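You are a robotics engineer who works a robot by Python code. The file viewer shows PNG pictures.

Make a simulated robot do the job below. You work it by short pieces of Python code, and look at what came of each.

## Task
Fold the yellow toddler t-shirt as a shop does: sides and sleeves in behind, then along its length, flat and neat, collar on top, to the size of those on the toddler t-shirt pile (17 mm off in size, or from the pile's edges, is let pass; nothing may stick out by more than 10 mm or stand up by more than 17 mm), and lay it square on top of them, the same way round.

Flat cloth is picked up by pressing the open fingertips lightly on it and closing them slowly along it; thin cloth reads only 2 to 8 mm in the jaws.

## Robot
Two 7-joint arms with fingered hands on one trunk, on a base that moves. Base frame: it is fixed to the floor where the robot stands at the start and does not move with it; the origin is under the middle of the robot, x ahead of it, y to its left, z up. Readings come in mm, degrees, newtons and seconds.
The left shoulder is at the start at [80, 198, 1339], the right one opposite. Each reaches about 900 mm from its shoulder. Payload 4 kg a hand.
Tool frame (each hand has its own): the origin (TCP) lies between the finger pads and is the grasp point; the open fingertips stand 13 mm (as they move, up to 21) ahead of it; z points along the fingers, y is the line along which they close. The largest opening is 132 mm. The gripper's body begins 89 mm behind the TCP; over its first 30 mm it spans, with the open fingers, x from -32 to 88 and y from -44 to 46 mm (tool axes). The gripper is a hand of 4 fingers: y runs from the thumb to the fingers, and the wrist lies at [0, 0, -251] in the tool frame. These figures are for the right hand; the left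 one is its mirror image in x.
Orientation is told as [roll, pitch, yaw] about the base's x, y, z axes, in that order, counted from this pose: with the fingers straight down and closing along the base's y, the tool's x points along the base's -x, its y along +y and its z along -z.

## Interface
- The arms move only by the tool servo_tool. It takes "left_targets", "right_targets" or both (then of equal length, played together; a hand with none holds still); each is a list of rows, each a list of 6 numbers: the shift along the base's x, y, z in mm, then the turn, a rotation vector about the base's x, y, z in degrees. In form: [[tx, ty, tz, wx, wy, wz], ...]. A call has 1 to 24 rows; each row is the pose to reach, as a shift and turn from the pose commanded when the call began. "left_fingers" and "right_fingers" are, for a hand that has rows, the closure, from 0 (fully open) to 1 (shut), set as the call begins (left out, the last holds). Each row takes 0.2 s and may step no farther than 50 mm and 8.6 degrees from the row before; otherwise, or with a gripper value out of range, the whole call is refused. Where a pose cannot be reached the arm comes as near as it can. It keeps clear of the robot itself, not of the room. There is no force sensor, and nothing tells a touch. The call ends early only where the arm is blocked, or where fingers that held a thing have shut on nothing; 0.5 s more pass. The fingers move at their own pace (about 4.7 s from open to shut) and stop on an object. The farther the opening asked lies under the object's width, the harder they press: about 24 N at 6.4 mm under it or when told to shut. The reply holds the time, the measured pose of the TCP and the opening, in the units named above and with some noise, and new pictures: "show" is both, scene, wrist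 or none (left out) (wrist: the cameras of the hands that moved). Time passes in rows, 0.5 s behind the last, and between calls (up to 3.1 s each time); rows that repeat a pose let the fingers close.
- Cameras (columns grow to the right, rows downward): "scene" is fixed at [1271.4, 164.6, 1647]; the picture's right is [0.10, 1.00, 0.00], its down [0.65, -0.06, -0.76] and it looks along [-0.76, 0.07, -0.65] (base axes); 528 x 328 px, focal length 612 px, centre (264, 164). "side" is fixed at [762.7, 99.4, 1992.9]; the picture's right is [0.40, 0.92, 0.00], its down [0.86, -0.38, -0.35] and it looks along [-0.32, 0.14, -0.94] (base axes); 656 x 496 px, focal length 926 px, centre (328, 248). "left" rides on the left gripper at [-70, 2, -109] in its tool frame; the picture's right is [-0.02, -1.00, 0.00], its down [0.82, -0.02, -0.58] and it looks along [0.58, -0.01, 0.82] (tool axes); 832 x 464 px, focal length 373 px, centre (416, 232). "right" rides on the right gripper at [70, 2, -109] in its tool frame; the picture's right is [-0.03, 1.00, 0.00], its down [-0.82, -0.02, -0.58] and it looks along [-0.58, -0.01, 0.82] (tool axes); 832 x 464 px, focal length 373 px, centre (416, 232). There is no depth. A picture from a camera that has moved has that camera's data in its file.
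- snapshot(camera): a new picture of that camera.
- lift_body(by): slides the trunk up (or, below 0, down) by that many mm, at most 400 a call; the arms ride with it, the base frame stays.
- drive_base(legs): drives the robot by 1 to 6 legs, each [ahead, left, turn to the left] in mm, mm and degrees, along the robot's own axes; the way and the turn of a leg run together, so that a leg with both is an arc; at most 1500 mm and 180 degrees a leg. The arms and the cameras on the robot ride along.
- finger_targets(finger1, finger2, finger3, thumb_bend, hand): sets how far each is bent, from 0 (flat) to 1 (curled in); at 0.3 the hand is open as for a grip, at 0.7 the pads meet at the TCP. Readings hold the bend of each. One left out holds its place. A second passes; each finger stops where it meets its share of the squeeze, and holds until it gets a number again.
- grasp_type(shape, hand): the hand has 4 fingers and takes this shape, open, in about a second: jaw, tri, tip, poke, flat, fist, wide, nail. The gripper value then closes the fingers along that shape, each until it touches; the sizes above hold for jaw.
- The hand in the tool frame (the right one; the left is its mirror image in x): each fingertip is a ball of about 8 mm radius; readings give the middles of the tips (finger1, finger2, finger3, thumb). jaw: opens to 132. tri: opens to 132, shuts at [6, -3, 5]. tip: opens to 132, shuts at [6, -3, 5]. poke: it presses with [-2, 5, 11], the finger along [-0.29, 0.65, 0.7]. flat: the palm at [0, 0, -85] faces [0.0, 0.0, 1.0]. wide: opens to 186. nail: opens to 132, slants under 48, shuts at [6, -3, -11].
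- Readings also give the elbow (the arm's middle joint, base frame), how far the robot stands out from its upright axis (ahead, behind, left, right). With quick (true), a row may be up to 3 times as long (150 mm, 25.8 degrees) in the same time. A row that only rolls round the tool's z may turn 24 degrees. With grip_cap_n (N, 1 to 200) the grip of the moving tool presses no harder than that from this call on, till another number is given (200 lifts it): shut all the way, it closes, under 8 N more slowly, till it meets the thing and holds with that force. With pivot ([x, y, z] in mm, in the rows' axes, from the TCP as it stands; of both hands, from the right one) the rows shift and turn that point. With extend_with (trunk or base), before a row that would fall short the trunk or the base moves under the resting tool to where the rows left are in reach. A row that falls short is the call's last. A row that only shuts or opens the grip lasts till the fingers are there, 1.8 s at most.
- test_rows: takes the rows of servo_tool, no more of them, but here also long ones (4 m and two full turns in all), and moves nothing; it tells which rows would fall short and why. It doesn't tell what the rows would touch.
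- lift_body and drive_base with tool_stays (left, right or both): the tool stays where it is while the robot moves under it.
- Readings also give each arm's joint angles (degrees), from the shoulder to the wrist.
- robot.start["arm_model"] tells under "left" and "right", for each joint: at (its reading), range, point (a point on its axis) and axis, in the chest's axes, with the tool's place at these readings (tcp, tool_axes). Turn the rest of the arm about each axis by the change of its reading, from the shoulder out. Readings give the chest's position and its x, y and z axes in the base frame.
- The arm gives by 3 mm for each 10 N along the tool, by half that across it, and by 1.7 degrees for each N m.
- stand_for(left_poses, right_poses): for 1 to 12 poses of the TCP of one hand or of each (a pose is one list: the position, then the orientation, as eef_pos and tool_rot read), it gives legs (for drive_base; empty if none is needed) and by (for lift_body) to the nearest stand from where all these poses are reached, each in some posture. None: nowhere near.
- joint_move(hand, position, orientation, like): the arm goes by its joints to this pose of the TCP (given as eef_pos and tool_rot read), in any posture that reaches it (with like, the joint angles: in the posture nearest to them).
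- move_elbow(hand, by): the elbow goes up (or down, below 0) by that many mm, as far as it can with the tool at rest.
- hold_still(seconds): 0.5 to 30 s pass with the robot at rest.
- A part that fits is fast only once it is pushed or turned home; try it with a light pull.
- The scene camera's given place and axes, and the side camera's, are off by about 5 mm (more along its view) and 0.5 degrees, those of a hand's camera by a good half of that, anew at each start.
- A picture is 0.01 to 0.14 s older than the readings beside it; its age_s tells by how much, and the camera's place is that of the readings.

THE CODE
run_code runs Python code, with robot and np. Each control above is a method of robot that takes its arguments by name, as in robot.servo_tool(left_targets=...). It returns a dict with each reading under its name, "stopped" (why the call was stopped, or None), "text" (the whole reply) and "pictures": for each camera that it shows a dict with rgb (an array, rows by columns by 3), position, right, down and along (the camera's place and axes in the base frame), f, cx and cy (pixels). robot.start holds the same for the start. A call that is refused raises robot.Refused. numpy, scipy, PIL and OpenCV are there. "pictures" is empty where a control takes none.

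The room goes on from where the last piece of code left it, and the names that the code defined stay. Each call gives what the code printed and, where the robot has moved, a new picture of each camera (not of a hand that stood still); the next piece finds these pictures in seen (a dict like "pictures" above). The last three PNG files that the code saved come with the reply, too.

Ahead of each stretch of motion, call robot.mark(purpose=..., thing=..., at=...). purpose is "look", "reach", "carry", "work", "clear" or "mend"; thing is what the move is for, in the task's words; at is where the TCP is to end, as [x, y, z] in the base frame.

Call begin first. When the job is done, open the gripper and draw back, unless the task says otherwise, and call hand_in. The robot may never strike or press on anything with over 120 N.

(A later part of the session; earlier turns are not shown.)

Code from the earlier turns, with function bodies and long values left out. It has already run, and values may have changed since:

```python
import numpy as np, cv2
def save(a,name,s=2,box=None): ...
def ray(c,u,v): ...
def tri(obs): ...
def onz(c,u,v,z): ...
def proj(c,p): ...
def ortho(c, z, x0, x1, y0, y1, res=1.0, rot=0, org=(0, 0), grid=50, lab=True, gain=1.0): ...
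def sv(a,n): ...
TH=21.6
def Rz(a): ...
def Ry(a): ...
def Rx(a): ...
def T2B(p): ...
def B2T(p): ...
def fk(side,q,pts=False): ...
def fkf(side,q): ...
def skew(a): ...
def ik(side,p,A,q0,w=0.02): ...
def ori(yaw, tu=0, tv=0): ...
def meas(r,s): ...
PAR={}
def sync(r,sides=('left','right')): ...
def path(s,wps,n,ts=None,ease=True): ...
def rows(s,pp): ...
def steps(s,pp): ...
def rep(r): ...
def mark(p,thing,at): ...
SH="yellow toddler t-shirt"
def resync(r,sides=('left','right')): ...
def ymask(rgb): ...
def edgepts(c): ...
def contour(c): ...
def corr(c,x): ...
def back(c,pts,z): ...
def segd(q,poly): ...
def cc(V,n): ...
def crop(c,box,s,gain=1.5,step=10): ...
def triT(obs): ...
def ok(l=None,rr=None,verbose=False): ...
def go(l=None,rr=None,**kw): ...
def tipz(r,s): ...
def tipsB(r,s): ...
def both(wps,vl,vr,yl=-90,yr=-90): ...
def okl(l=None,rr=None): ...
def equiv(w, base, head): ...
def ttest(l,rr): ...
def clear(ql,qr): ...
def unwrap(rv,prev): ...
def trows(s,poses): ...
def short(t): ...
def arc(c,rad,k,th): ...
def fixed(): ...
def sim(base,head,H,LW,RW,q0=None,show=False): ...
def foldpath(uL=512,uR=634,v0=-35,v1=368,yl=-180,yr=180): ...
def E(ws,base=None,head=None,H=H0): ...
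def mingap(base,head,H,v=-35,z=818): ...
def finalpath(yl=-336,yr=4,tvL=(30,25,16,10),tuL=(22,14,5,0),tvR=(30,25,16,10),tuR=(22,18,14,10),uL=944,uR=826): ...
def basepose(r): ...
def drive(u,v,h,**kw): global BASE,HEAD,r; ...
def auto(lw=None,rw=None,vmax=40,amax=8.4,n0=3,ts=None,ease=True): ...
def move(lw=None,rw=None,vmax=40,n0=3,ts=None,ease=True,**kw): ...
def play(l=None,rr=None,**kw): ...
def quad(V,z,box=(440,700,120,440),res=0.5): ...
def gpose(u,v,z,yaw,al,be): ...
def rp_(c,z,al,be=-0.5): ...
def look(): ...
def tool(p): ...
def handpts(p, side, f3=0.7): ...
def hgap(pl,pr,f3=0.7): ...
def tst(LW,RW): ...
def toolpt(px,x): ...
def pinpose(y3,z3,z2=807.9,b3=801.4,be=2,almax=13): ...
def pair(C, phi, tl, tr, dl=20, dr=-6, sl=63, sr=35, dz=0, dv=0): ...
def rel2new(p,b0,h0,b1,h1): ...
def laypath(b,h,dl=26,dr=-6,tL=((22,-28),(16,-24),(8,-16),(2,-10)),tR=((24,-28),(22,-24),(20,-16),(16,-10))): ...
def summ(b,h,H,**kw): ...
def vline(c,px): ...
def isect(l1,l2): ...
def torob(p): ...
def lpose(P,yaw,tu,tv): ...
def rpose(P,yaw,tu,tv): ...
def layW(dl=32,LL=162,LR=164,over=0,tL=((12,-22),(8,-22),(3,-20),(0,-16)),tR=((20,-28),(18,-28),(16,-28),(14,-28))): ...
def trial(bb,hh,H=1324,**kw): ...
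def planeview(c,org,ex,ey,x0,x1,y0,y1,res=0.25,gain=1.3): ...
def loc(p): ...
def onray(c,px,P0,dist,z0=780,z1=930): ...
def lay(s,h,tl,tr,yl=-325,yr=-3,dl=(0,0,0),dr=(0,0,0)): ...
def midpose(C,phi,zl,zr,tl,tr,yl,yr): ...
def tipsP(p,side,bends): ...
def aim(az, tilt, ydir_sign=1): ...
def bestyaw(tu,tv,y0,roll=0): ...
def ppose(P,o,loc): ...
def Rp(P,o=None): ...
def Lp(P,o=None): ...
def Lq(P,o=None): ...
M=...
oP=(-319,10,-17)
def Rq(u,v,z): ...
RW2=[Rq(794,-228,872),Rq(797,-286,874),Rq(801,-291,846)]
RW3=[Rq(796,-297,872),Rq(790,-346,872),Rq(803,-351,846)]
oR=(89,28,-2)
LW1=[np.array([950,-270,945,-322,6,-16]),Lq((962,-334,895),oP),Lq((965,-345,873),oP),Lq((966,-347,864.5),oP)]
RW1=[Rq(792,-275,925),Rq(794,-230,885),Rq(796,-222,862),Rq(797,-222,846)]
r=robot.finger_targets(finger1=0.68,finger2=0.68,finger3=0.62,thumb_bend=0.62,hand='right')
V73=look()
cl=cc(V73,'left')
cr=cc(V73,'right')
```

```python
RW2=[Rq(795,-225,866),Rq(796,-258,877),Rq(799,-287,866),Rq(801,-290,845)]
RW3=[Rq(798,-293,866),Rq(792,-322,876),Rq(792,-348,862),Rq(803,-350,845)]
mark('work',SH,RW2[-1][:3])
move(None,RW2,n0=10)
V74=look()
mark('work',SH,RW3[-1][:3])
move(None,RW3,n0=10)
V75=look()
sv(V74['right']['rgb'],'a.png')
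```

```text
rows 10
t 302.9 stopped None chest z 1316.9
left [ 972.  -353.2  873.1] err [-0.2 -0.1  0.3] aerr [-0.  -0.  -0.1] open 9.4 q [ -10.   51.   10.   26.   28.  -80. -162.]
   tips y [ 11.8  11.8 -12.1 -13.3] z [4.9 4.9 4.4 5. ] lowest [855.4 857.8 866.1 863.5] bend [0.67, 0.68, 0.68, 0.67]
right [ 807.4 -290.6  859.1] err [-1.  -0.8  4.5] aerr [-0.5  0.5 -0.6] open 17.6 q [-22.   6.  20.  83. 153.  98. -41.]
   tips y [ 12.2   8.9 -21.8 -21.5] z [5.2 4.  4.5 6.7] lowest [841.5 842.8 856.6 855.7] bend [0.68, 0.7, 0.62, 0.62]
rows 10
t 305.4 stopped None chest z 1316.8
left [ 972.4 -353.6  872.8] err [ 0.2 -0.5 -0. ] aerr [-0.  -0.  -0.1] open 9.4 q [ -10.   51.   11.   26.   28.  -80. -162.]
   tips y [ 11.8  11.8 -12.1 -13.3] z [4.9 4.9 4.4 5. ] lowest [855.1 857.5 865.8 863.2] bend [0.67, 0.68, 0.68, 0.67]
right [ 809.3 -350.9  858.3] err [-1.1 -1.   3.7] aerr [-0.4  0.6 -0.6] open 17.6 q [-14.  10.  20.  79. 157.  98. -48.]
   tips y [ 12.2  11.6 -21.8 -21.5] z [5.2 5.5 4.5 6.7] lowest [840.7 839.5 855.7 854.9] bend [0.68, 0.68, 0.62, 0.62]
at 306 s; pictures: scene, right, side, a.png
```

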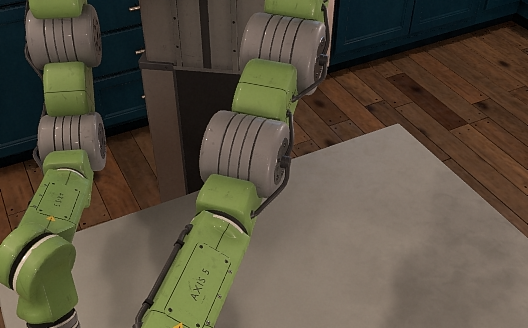

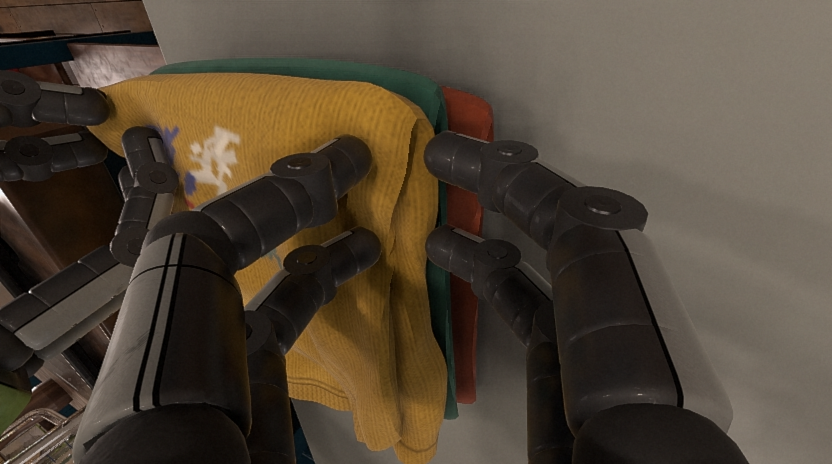

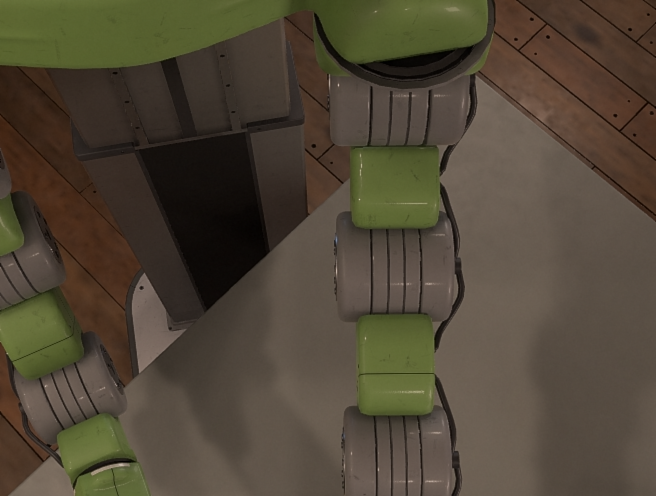

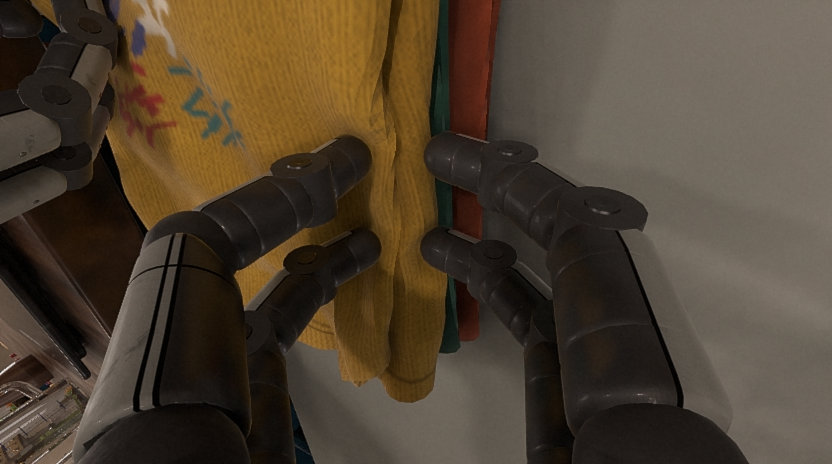

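```python
LW=[Lq((965,-346,885),oP),np.array([955,-285,940,-322,6,-16]),np.array([948,-190,962,-325,0,-14])]
RW=[Rq(801,-350,868),Rq(800,-345,915),np.array([825,-340,965,89,16,0])]
print([hgap(a_,b_)[0] for a_,b_ in zip(LW,RW)],tst(LW,RW))
mark('clear',SH,RW[-1][:3])
move(LW[:1],RW[:1],n0=3,quiet=True)
move(LW[1:],RW[1:],n0=18,lf=0.0,rf=0.0,ts=[0,0.35,1.0])
V76=look(); cl=cc(V76,'left'); cr=cc(V76,'right')
a=ortho(cr,860,750,1030,-440,-130,res=0.5,rot=TH,grid=20)
b=ortho(cl,860,750,1030,-440,-130,res=0.5,rot=TH,grid=20)
sv(np.hstack([np.array(a),np.array(b)]),'c.png')
sv(crop(cl,(235,0,630,335),3,gain=1.3,step=20),'a.png')
sv(crop(cr,(190,0,560,330),3,gain=1.5,step=20),'b.png')
```

```text
[np.float64(55.8), np.float64(79.9), np.float64(107.2)] (True, 'every row is in reach')
rows 3
rows 18
t 312.6 stopped None chest z 1316.7
left [ 948.3 -190.1  962.2] err [ 0.3 -0.1  0.2] aerr [-0.1  0.1  0. ] open 131.2 q [   4.   18.   52.   41.   59. -129. -154.]
   tips y [ 74.4  73.8 -74.3 -74.8] z [5.1 4.8 4.9 5.6] lowest [932.  937.4 966.9 961. ] bend [0.3, 0.3, 0.3, 0.3]
right [ 825.7 -340.5  967.1] err [ 0.7 -0.5  2.1] aerr [-0.9  0.4 -0.3] open 131.7 q [-17.  22.  32.  66. 136. 132. -63.]
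   tips y [ 73.4  74.5 -73.8 -73.8] z [5.  5.  6.6 5.1] lowest [934.7 934.1 972.4 974.2] bend [0.3, 0.3, 0.29, 0.3]
at 313 s; pictures: scene, right, left, side, c.png, a.png, b.png
```

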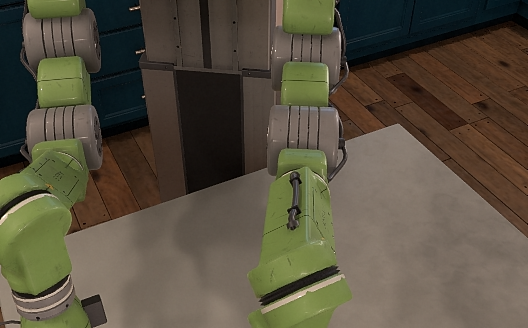

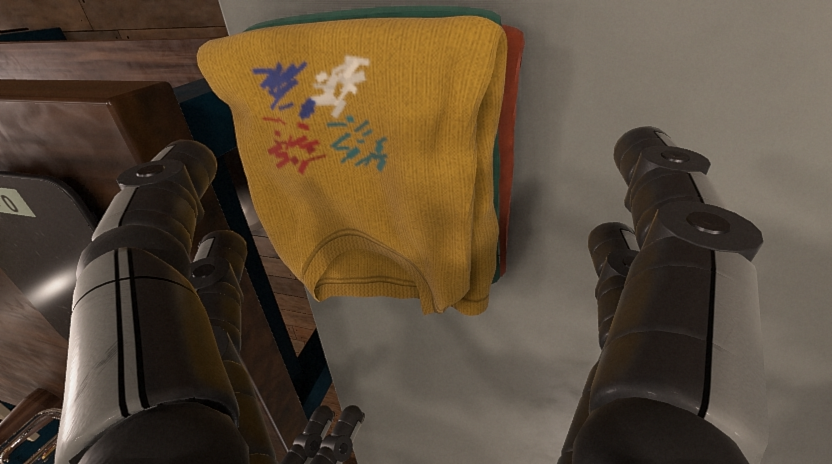

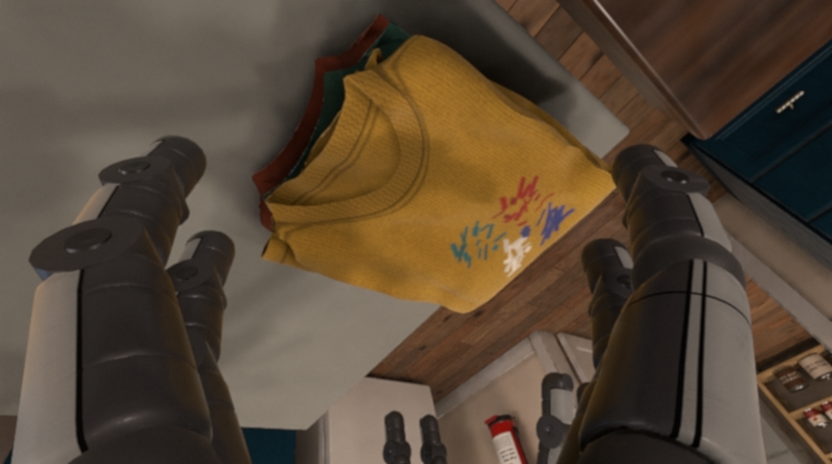

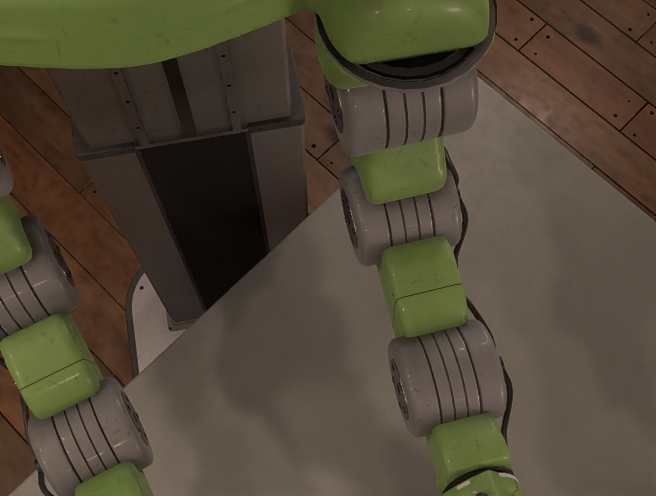

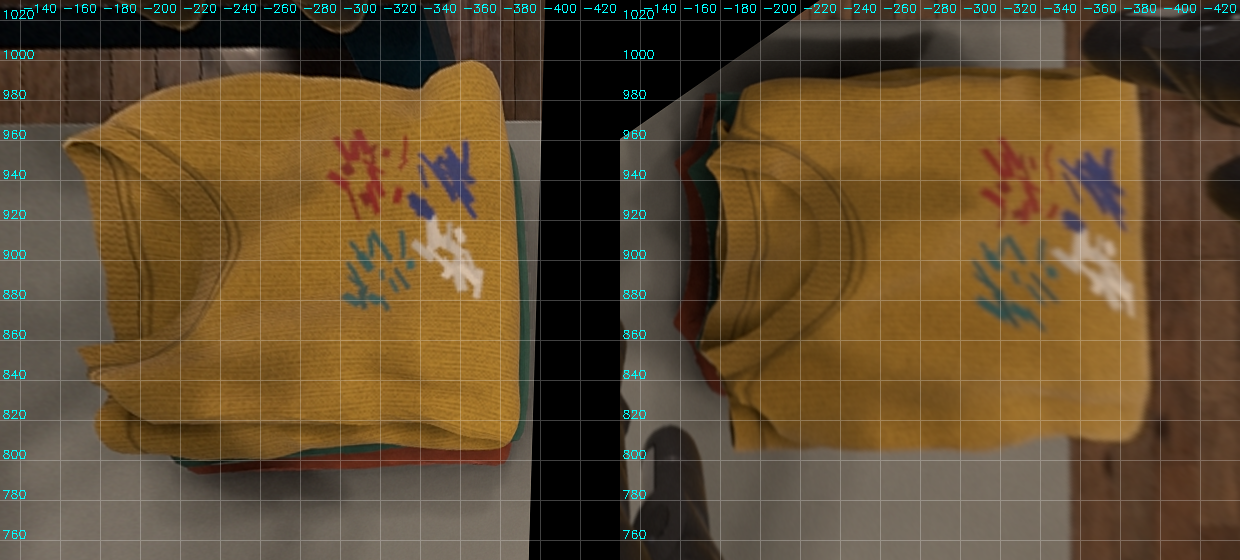

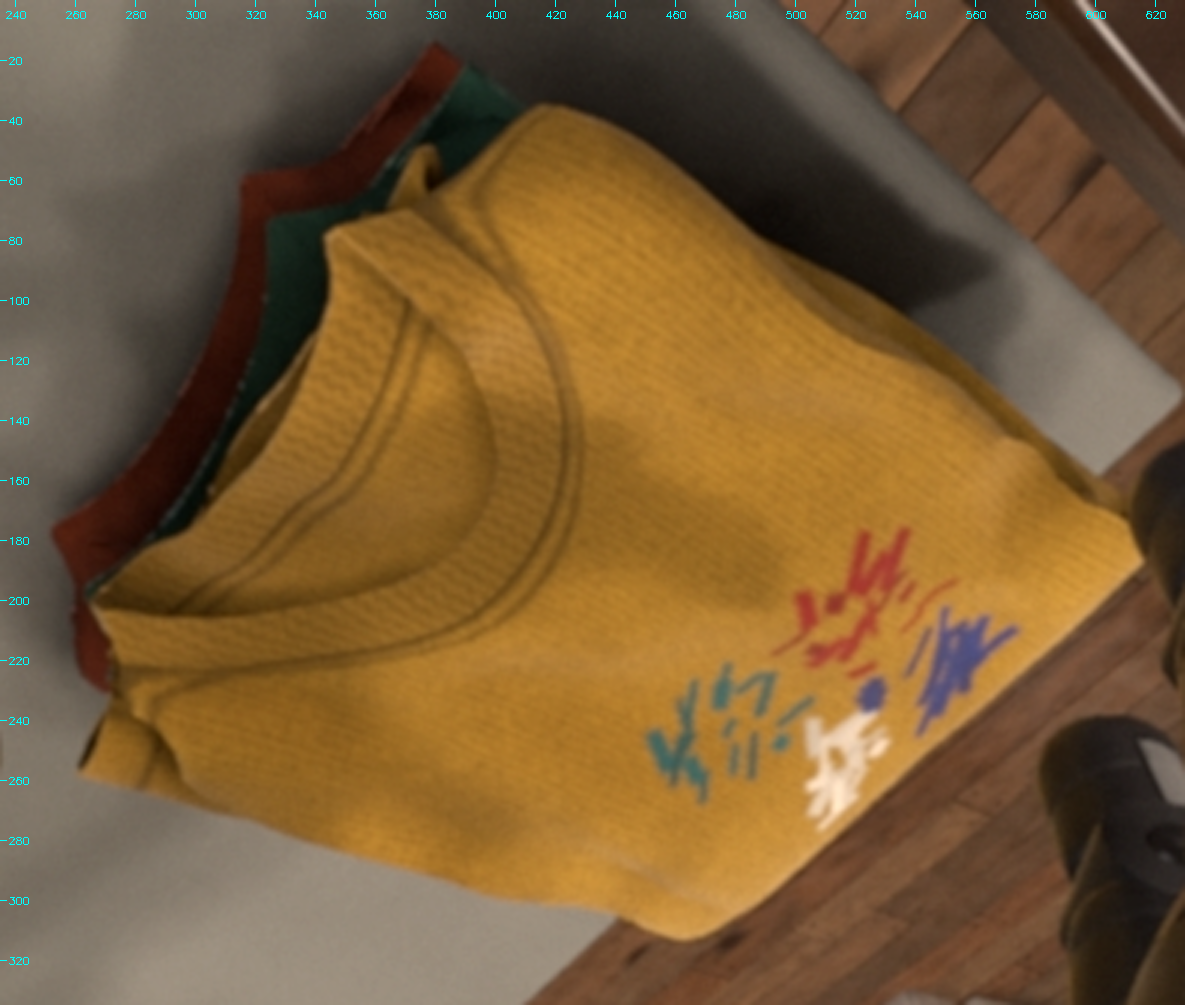

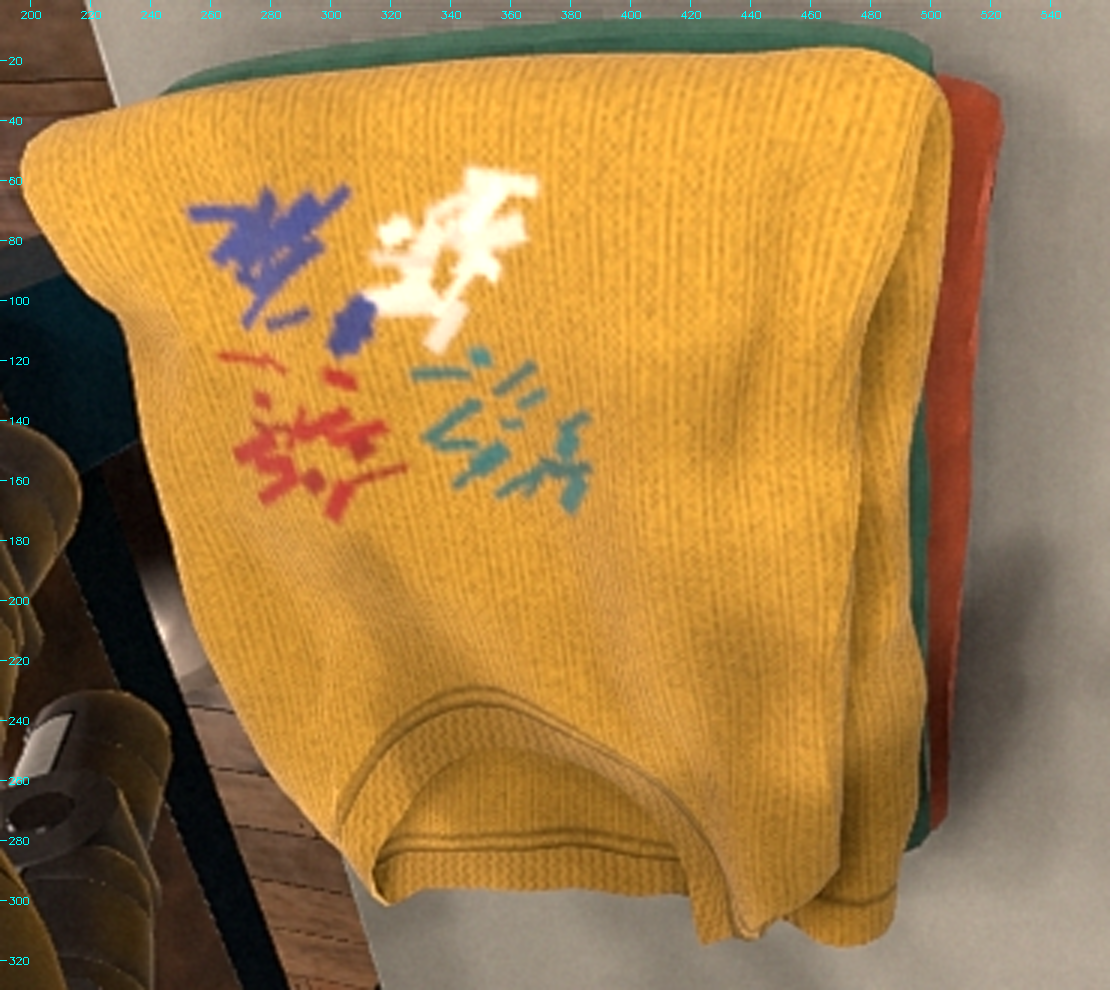

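```python
M={'far tip':((344,79),(317,301)),'near tip':((266,201),(424,314)),'teal a':((452,245),(380,170)),'teal b':((469,267),(386,138)),'teal dot':((495,248),(350,119)),'teal c':((505,233),(328,124)),
'red end':((553,193),(263,118)),'red tail':((493,218),(325,156)),'red bar':((522,223),(303,126)),'red dot':((513,201),(295,160)),'red top':((537,177),(268,151)),
'blue tip':((574,209),(253,71)),'blue low':((541,245),(306,63)),'blue dot':((525,231),(308,108)),'white':((508,276),(369,62)),'white2':((504,241),(335,116)),
'neck low':((396,178),(360,249)),'shoulder':((274,228),(440,312)),'near corner':((297,262),(469,290)),'far fold':((616,186),(198,55)),'hem top':((264,250),(472,315))}
for k,(a_,b_) in M.items():
    print(k,triT([(cl,*a_),(cr,*b_)]))
for z in (858,864,870,876):
    print(z,'near sil L',back(cl,[(320,274),(360,288),(400,299),(440,305),(464,313)],z)[:,:2].round(0).tolist(),'collar edge R',back(cr,[(470,250),(475,190),(477,120),(492,60)],z)[:,:2].round(0).tolist())
    print('    far sil R',back(cr,[(280,258),(255,210),(238,150),(231,108)],z)[:,:2].round(0).tolist(),'far collar L',back(cl,[(420,35),(460,55),(490,82),(525,114),(570,145)],z)[:,:2].round(0).tolist())
def EA(P,th=2.8,c=(895,-280)):
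    d=np.array(P)[...,:2]-c; t=np.radians(th)
    return np.stack([d[...,0]*np.cos(t)+d[...,1]*np.sin(t),-d[...,0]*np.sin(t)+d[...,1]*np.cos(t)],-1).round(0).tolist()
print('hem near',EA(back(cr,[(488,305),(495,260),(498,228),(493,180),(500,120),(507,50)],848)))
print('hem far',EA(back(cl,[(492,80),(530,100),(560,125),(590,152),(610,165)],848)),'collar far',EA(back(cl,[(420,35),(460,55)],860)))
print('fold',EA(back(cr,[(210,40),(280,27),(380,18),(470,16)],856)))
print('green near',EA(back(cr,[(499,275),(500,200),(498,140),(500,18)],830)),'fold',EA(back(cr,[(245,32),(290,17),(400,6),(480,8)],830)),'far',EA(back(cl,[(390,21),(410,37)],832)),'tips',EA(back(cl,[(324,74),(263,197)],833)))
print('red near',EA(back(cr,[(505,272),(514,170),(523,40)],812)),'tips',EA(back(cl,[(316,60),(252,177),(380,14)],816)))
print('yellow tips',EA([triT([(cl,344,79),(cr,317,301)])[0],triT([(cl,266,201),(cr,424,314)])[0]]),'hem end',EA(back(cl,[(262,256),(378,49)],848)))
```

```text
far tip (array([ 951.3, -171.7,  869. ]), [0.9, 0.9])
near tip (array([ 855.6, -170.1,  860.6]), [0.1, 0.1])
teal a (array([ 881.1, -304.4,  864.1]), [1.4, 1.4])
teal b (array([ 872.3, -328.9,  870.4]), [1.2, 1.2])
teal dot (array([ 896.3, -337.9,  866.1]), [1.3, 1.3])
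teal c (array([ 912.1, -333.7,  865.4]), [1.1, 1.1])
red end (array([ 958.4, -335.9,  866.3]), [1.4, 1.4])
red tail (array([ 918.6, -312.3,  866. ]), [1.5, 1.5])
red bar (array([ 927.7, -333.3,  869.7]), [1.5, 1.5])
red dot (array([ 939.3, -309.7,  870.3]), [1.5, 1.5])
red top (array([ 961.6, -313. ,  866.6]), [1.4, 1.4])
blue tip (array([ 956.7, -364.7,  866.1]), [1.7, 1.7])
blue low (array([ 918. , -369.8,  868. ]), [1.6, 1.6])
blue dot (array([ 922.5, -344.2,  868.1]), [1.4, 1.4])
white (array([ 878.3, -370.9,  869.9]), [1.4, 1.4])
white2 (array([ 905.8, -339.1,  866.1]), [1.0, 1.0])
neck low (array([ 908.1, -232. ,  859.1]), [2.1, 2.1])
shoulder (array([ 840.6, -181.7,  865.6]), [0.1, 0.1])
near corner (array([ 817.5, -209.1,  864.9]), [0.9, 0.9])
far fold (array([ 989.1, -373.5,  869.2]), [0.5, 0.5])
hem top (array([ 815.7, -183.9,  863.8]), [1.3, 1.3])
858 near sil L [[804.0, -233.0], [802.0, -271.0], [803.0, -313.0], [810.0, -354.0], [809.0, -387.0]] collar edge R [[820.0, -243.0], [818.0, -292.0], [819.0, -337.0], [813.0, -369.0]]
    far sil R [[987.0, -207.0], [996.0, -255.0], [993.0, -307.0], [987.0, -338.0]] far collar L [[987.0, -195.0], [991.0, -219.0], [990.0, -243.0], [988.0, -277.0], [990.0, -323.0]]
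864 near sil L [[811.0, -230.0], [808.0, -267.0], [809.0, -307.0], [816.0, -348.0], [815.0, -379.0]] collar edge R [[819.0, -247.0], [818.0, -295.0], [818.0, -339.0], [812.0, -370.0]]
    far sil R [[981.0, -212.0], [990.0, -260.0], [987.0, -310.0], [982.0, -340.0]] far collar L [[987.0, -193.0], [992.0, -216.0], [991.0, -240.0], [989.0, -272.0], [991.0, -317.0]]
870 near sil L [[817.0, -227.0], [814.0, -263.0], [815.0, -301.0], [822.0, -341.0], [821.0, -372.0]] collar edge R [[818.0, -252.0], [817.0, -298.0], [818.0, -341.0], [812.0, -371.0]]
    far sil R [[976.0, -218.0], [985.0, -264.0], [982.0, -313.0], [976.0, -342.0]] far collar L [[988.0, -191.0], [992.0, -213.0], [991.0, -236.0], [989.0, -268.0], [992.0, -311.0]]
876 near sil L [[823.0, -224.0], [821.0, -258.0], [821.0, -296.0], [828.0, -334.0], [827.0, -364.0]] collar edge R [[817.0, -257.0], [816.0, -302.0], [817.0, -343.0], [811.0, -372.0]]
    far sil R [[970.0, -224.0], [979.0, -268.0], [976.0, -316.0], [971.0, -344.0]] far collar L [[989.0, -189.0], [993.0, -210.0], [992.0, -233.0], [990.0, -263.0], [992.0, -305.0]]
hem near [[-86.0, 104.0], [-91.0, 56.0], [-92.0, 27.0], [-88.0, -11.0], [-91.0, -50.0], [-93.0, -88.0]]
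hem far [[97.0, 26.0], [100.0, -5.0], [99.0, -37.0], [96.0, -77.0], [96.0, -102.0]] collar far [[96.0, 82.0], [99.0, 58.0]]
fold [[88.0, -104.0], [36.0, -108.0], [-26.0, -108.0], [-75.0, -106.0]]
green near [[-93.0, 86.0], [-91.0, 14.0], [-88.0, -31.0], [-87.0, -101.0]] fold [[81.0, -105.0], [44.0, -111.0], [-30.0, -112.0], [-76.0, -107.0]] far [[90.0, 91.0], [89.0, 77.0]] tips [[46.0, 109.0], [-53.0, 110.0]]
red near [[-97.0, 97.0], [-99.0, -1.0], [-100.0, -87.0]] tips [[46.0, 114.0], [-52.0, 120.0], [87.0, 94.0]]
yellow tips [[62.0, 105.0], [-34.0, 112.0]] hem end [[-96.0, 95.0], [77.0, 93.0]]
at 313 s; pictures: none, as the robot has not moved
```

```python
oF=(-270,-10,-8)
def Lf(u,v,z,o=None): return ppose((u,v,z),o or oF,(0,-74,5))
print(ori(*oF).round(2)); print(tipsP(Lf(1007,-285,851),'left',[.3]*4).round(0).tolist())
LW=[Lf(1006,-240,945,(-290,-6,-10)),Lf(1007,-283,890),Lf(1006,-285,852),Lf(988,-285,852),Lf(1004,-283,854),Lf(1004,-222,856),Lf(987,-220,856)]
RWc=np.array([730,-345,975,89,22,0.])
print(tst(LW,[RWc]*len(LW)),[hgap(a_,RWc)[0] for a_ in LW])
out,q=sim((321.1,22.4),-34.4,1317,[PAR['left']]+LW,[PAR['right']]+[RWc]*len(LW),q0={'left':np.array(r['left_joint angles']),'right':np.array(r['right_joint angles'])},show=True)
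```

```text
[[ 0.  -1.  -0.2]
 [-1.   0.  -0.1]
 [ 0.1  0.2 -1. ]]
[[863.0, -264.0, 874.0], [863.0, -299.0, 879.0], [1005.0, -303.0, 854.0], [1005.0, -267.0, 849.0]]
(True, 'every row is in reach') [np.float64(149.7), np.float64(117.9), np.float64(131.8), np.float64(117.0), np.float64(129.5), np.float64(153.0), np.float64(142.3)]
[ 948. -190.  962.] L [   4.   20.   50.   40.   58. -128. -155.] 0 0 538 R [-17.  23.  30.  66. 138. 130. -62.] 0 0 518 (140, 4, 4)
[ 937. -213.  953.] L [   1.   29.   48.   25.   57. -127. -120.] 0 0 573 R [-11.  -0.  41.  88. 136. 139. -71.] 0 0 411 (206, 4, 4)
[ 935. -281.  908.] L [  -4.   60.   10.   16.   47. -108. -108.] 0 0 640 R [-11.  -1.  41.  88. 136. 139. -71.] 0 0 411 (179, 2, 3)
[ 934. -283.  870.] L [  -5.   72.  -12.   19.   42.  -98. -114.] 2 0 651 R [-11.  -1.  41.  88. 136. 139. -71.] 0 0 411 (176, 2, 4)
[ 916. -283.  870.] L [  -6.   57.    0.   31.   48. -110. -106.] 0 0 638 R [-11.  -1.  41.  88. 136. 139. -71.] 0 0 411 (161, 2, 4)
[ 932. -281.  872.] L [  -4.   71.  -11.   20.   43.  -99. -113.] 0 0 648 R [-11.  -1.  41.  88. 136. 139. -71.] 0 0 411 (176, 2, 4)
[ 932. -220.  874.] L [   0.   44.    9.   43.   55. -124. -102.] 0 0 612 R [-11.  -1.  41.  88. 136. 139. -71.] 0 0 411 (201, 2, 4)
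[ 915. -218.  874.] L [  -1.   38.   13.   47.   58. -128.  -98.] 0 0 598 R [-11.  -1.  41.  88. 136. 139. -71.] 0 0 411 (194, 2, 4)
at 313 s; pictures: scene, side
```

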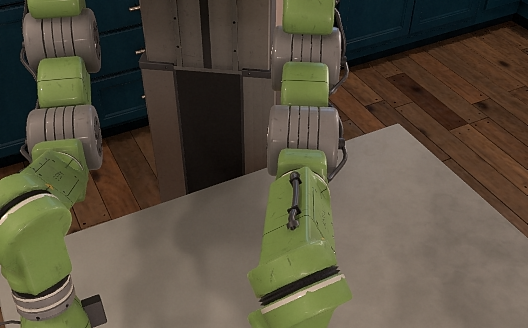

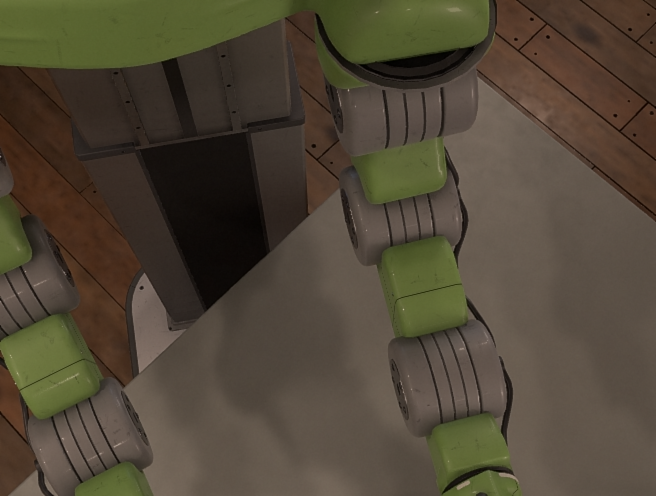

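```python
oF=(-270,-9,-11)
LW=[Lf(1000,-225,935,(-288,-6,-12)),Lf(1005,-222,885),Lf(1004,-222,857)]
RW=[(PAR['right']+RWc)/2,RWc,RWc]
print(tst(LW+[Lf(987,-220,857),Lf(1004,-225,856),Lf(1006,-284,852),Lf(988,-285,852)],RW+[RWc]*4))
mark('reach',SH,LW[-1][:3])
move(LW,RW,n0=14)
V77=look(); cl=cc(V77,'left'); cr=cc(V77,'right')
print([B2T(p).round(0).tolist() for p in tipsB(r,'left')])
```

```text
(True, 'every row is in reach')
rows 14
t 315.8 stopped None chest z 1316.7
left [ 931.8 -219.1  872.3] err [ 0.1 -0.2 -0.9] aerr [-0.1  0.2 -0.1] open 131.2 q [   1.   31.   38.   22.   51. -113. -110.]
   tips y [ 74.4  73.8 -74.3 -74.8] z [5.1 4.8 4.9 5.6] lowest [867.7 874.7 851.5 843.5] bend [0.3, 0.3, 0.3, 0.3]
right [ 730.9 -345.7  977.2] err [ 0.9 -0.7  2.2] aerr [-0.5  0.6 -0.5] open 131.7 q [-11.  -2.  43.  88. 134. 140. -72.]
   tips y [ 73.4  74.5 -73.8 -73.8] z [5.  5.  6.6 5.1] lowest [937.8 937.3 990.  991.4] bend [0.3, 0.3, 0.29, 0.3]
[[858.0, -200.0, 876.0], [858.0, -235.0, 883.0], [1004.0, -241.0, 860.0], [1005.0, -204.0, 851.0]]
at 316 s; pictures: scene, right, left, side
```

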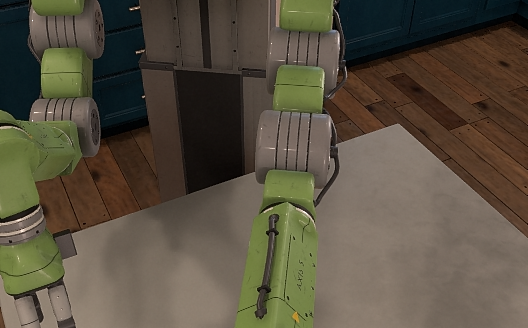

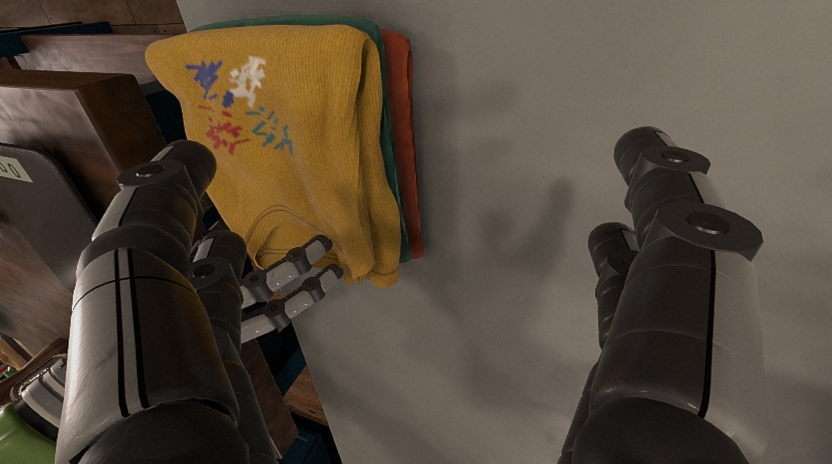

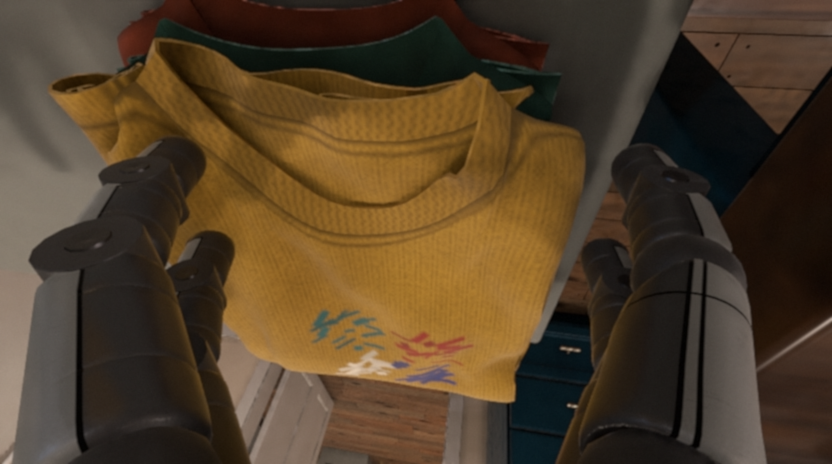

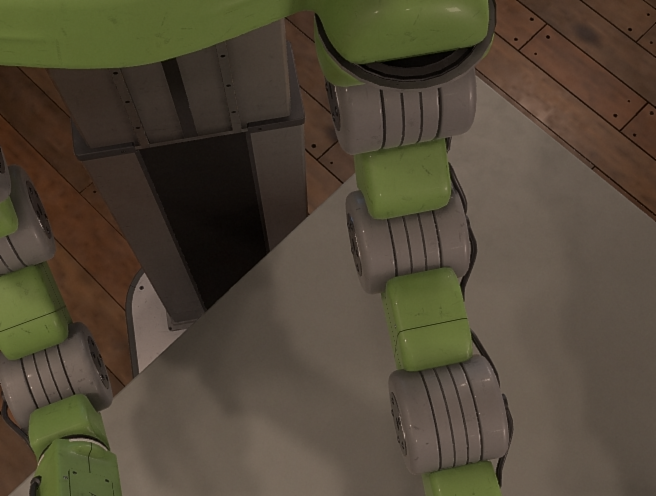

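```python
mark('work',SH,Lf(986,-220,858)[:3])
move([Lf(986,-220,858)],None,n0=5)
V78=look()
mark('work',SH,Lf(987,-284,853)[:3])
move([Lf(1002,-226,857),Lf(1006,-258,854),Lf(1004,-283,852.5),Lf(987,-284,853)],None,n0=13)
V79=look(); cl=cc(V79,'left'); cr=cc(V79,'right')
print([B2T(p).round(0).tolist() for p in tipsB(r,'left')])
sv(V78['left']['rgb'],'a.png')
```

```text
rows 5
t 317.4 stopped None chest z 1316.7
left [ 914.2 -217.2  874.1] err [ 0.5 -0.4 -0.1] aerr [-0.1  0.1 -0.1] open 131.2 q [   0.   25.   45.   24.   53. -116. -107.]
   tips y [ 74.4  73.8 -74.3 -74.8] z [5.1 4.8 4.9 5.6] lowest [869.3 876.4 853.4 845.4] bend [0.3, 0.3, 0.3, 0.3]
right [ 730.7 -345.6  977.2] err [ 0.7 -0.6  2.2] aerr [-0.5  0.6 -0.5] open 131.7 q [-11.  -0.  41.  90. 133. 141. -73.]
   tips y [ 73.4  74.5 -73.8 -73.8] z [5.  5.  6.6 5.1] lowest [937.8 937.3 990.  991.4] bend [0.3, 0.3, 0.29, 0.3]
rows 13
t 321.1 stopped None chest z 1316.7
left [ 915.  -280.7  868.9] err [ 0.3  0.2 -0.3] aerr [-0.1  0.1 -0.1] open 131.5 q [  -5.   42.   27.   18.   48. -105. -109.]
   tips y [ 74.4  73.8 -74.3 -73.8] z [5.1 4.8 4.9 5.4] lowest [864.1 871.2 848.2 840.4] bend [0.3, 0.3, 0.3, 0.3]
right [ 730.6 -345.7  977.2] err [ 0.6 -0.7  2.2] aerr [-0.5  0.6 -0.5] open 131.7 q [-11.  -0.  41.  90. 133. 141. -73.]
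   tips y [ 73.4  74.5 -73.8 -73.8] z [5.  5.  6.6 5.1] lowest [937.8 937.3 990.  991.4] bend [0.3, 0.3, 0.29, 0.3]
[[841.0, -262.0, 872.0], [841.0, -297.0, 879.0], [988.0, -302.0, 856.0], [987.0, -265.0, 848.0]]
at 321 s; pictures: scene, left, side, a.png
```

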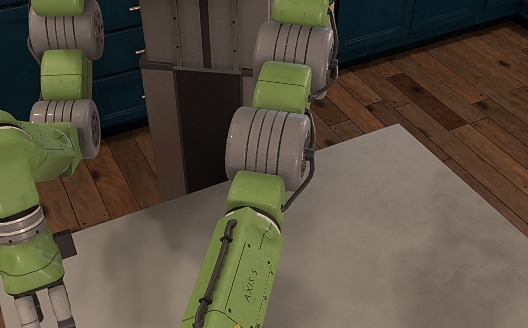

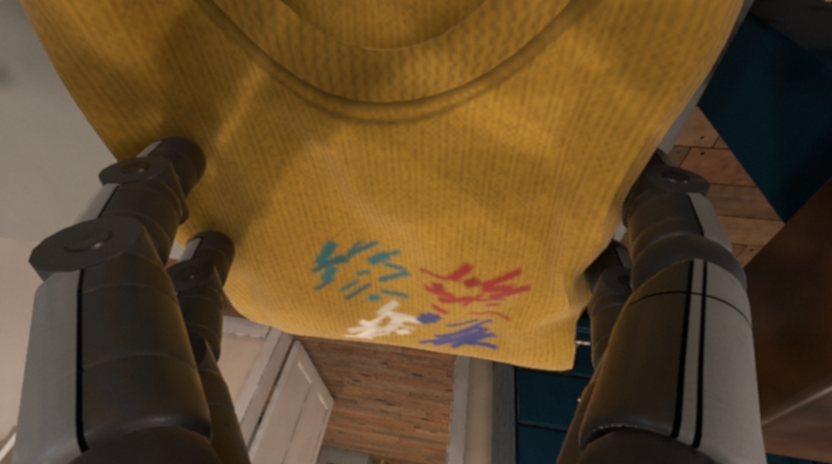

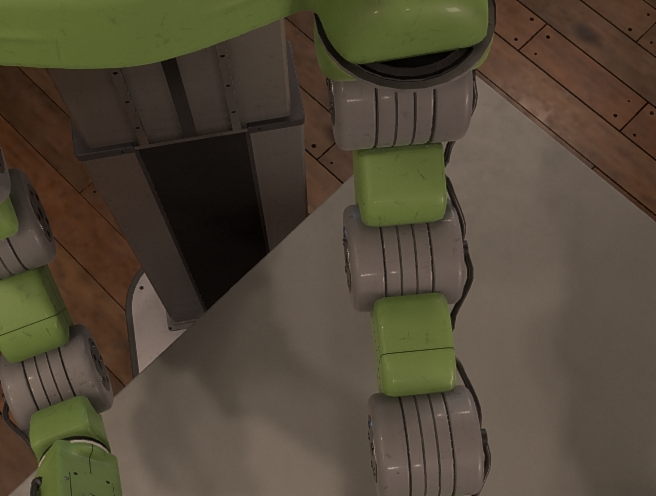

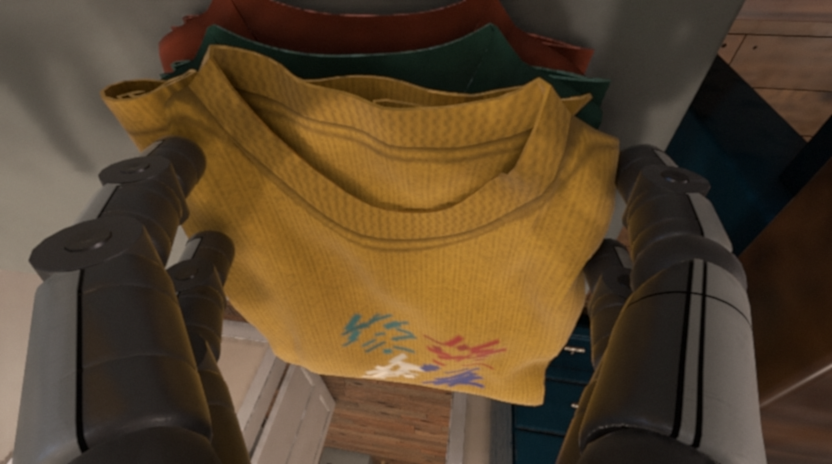

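```python
LW=[Lf(1002,-284,858),Lf(1002,-272,900),np.array([940,-230,950,-298,-4,-13]),np.array([948,-190,962,-325,0,-14])]
print(tst(LW,[PAR['right']]*4))
mark('clear',SH,LW[-1][:3])
move(LW,None,n0=14)
V80=look(); cl=cc(V80,'left'); cr=cc(V80,'right')
a=ortho(cr,860,750,1030,-440,-130,res=0.5,rot=TH,grid=20)
b=ortho(cl,860,750,1030,-440,-130,res=0.5,rot=TH,grid=20)
sv(np.hstack([np.array(a),np.array(b)]),'c.png')
sv(crop(cl,(235,0,630,335),3,gain=1.3,step=20),'a.png')
sv(crop(cr,(130,0,440,310),3.4,gain=1.5,step=20),'b.png')
```

```text
(True, 'every row is in reach')
rows 16
t 325.4 stopped None chest z 1316.7
left [ 948.3 -190.4  962. ] err [ 0.3 -0.4  0. ] aerr [-0.   0.1  0.2] open 131.5 q [   4.   18.   54.   38.   58. -128. -155.]
   tips y [ 74.4  73.8 -74.3 -73.8] z [5.1 4.8 4.9 5.4] lowest [931.9 937.3 966.6 960.5] bend [0.3, 0.3, 0.3, 0.3]
right [ 730.4 -345.3  977.3] err [ 0.4 -0.3  2.3] aerr [-0.5  0.6 -0.5] open 131.7 q [-11.  -0.  41.  90. 133. 141. -73.]
   tips y [ 73.4  74.5 -73.8 -73.8] z [5.  5.  6.6 5.1] lowest [937.9 937.4 990.1 991.5] bend [0.3, 0.3, 0.29, 0.3]
at 325 s; pictures: scene, left, side, c.png, a.png, b.png
```

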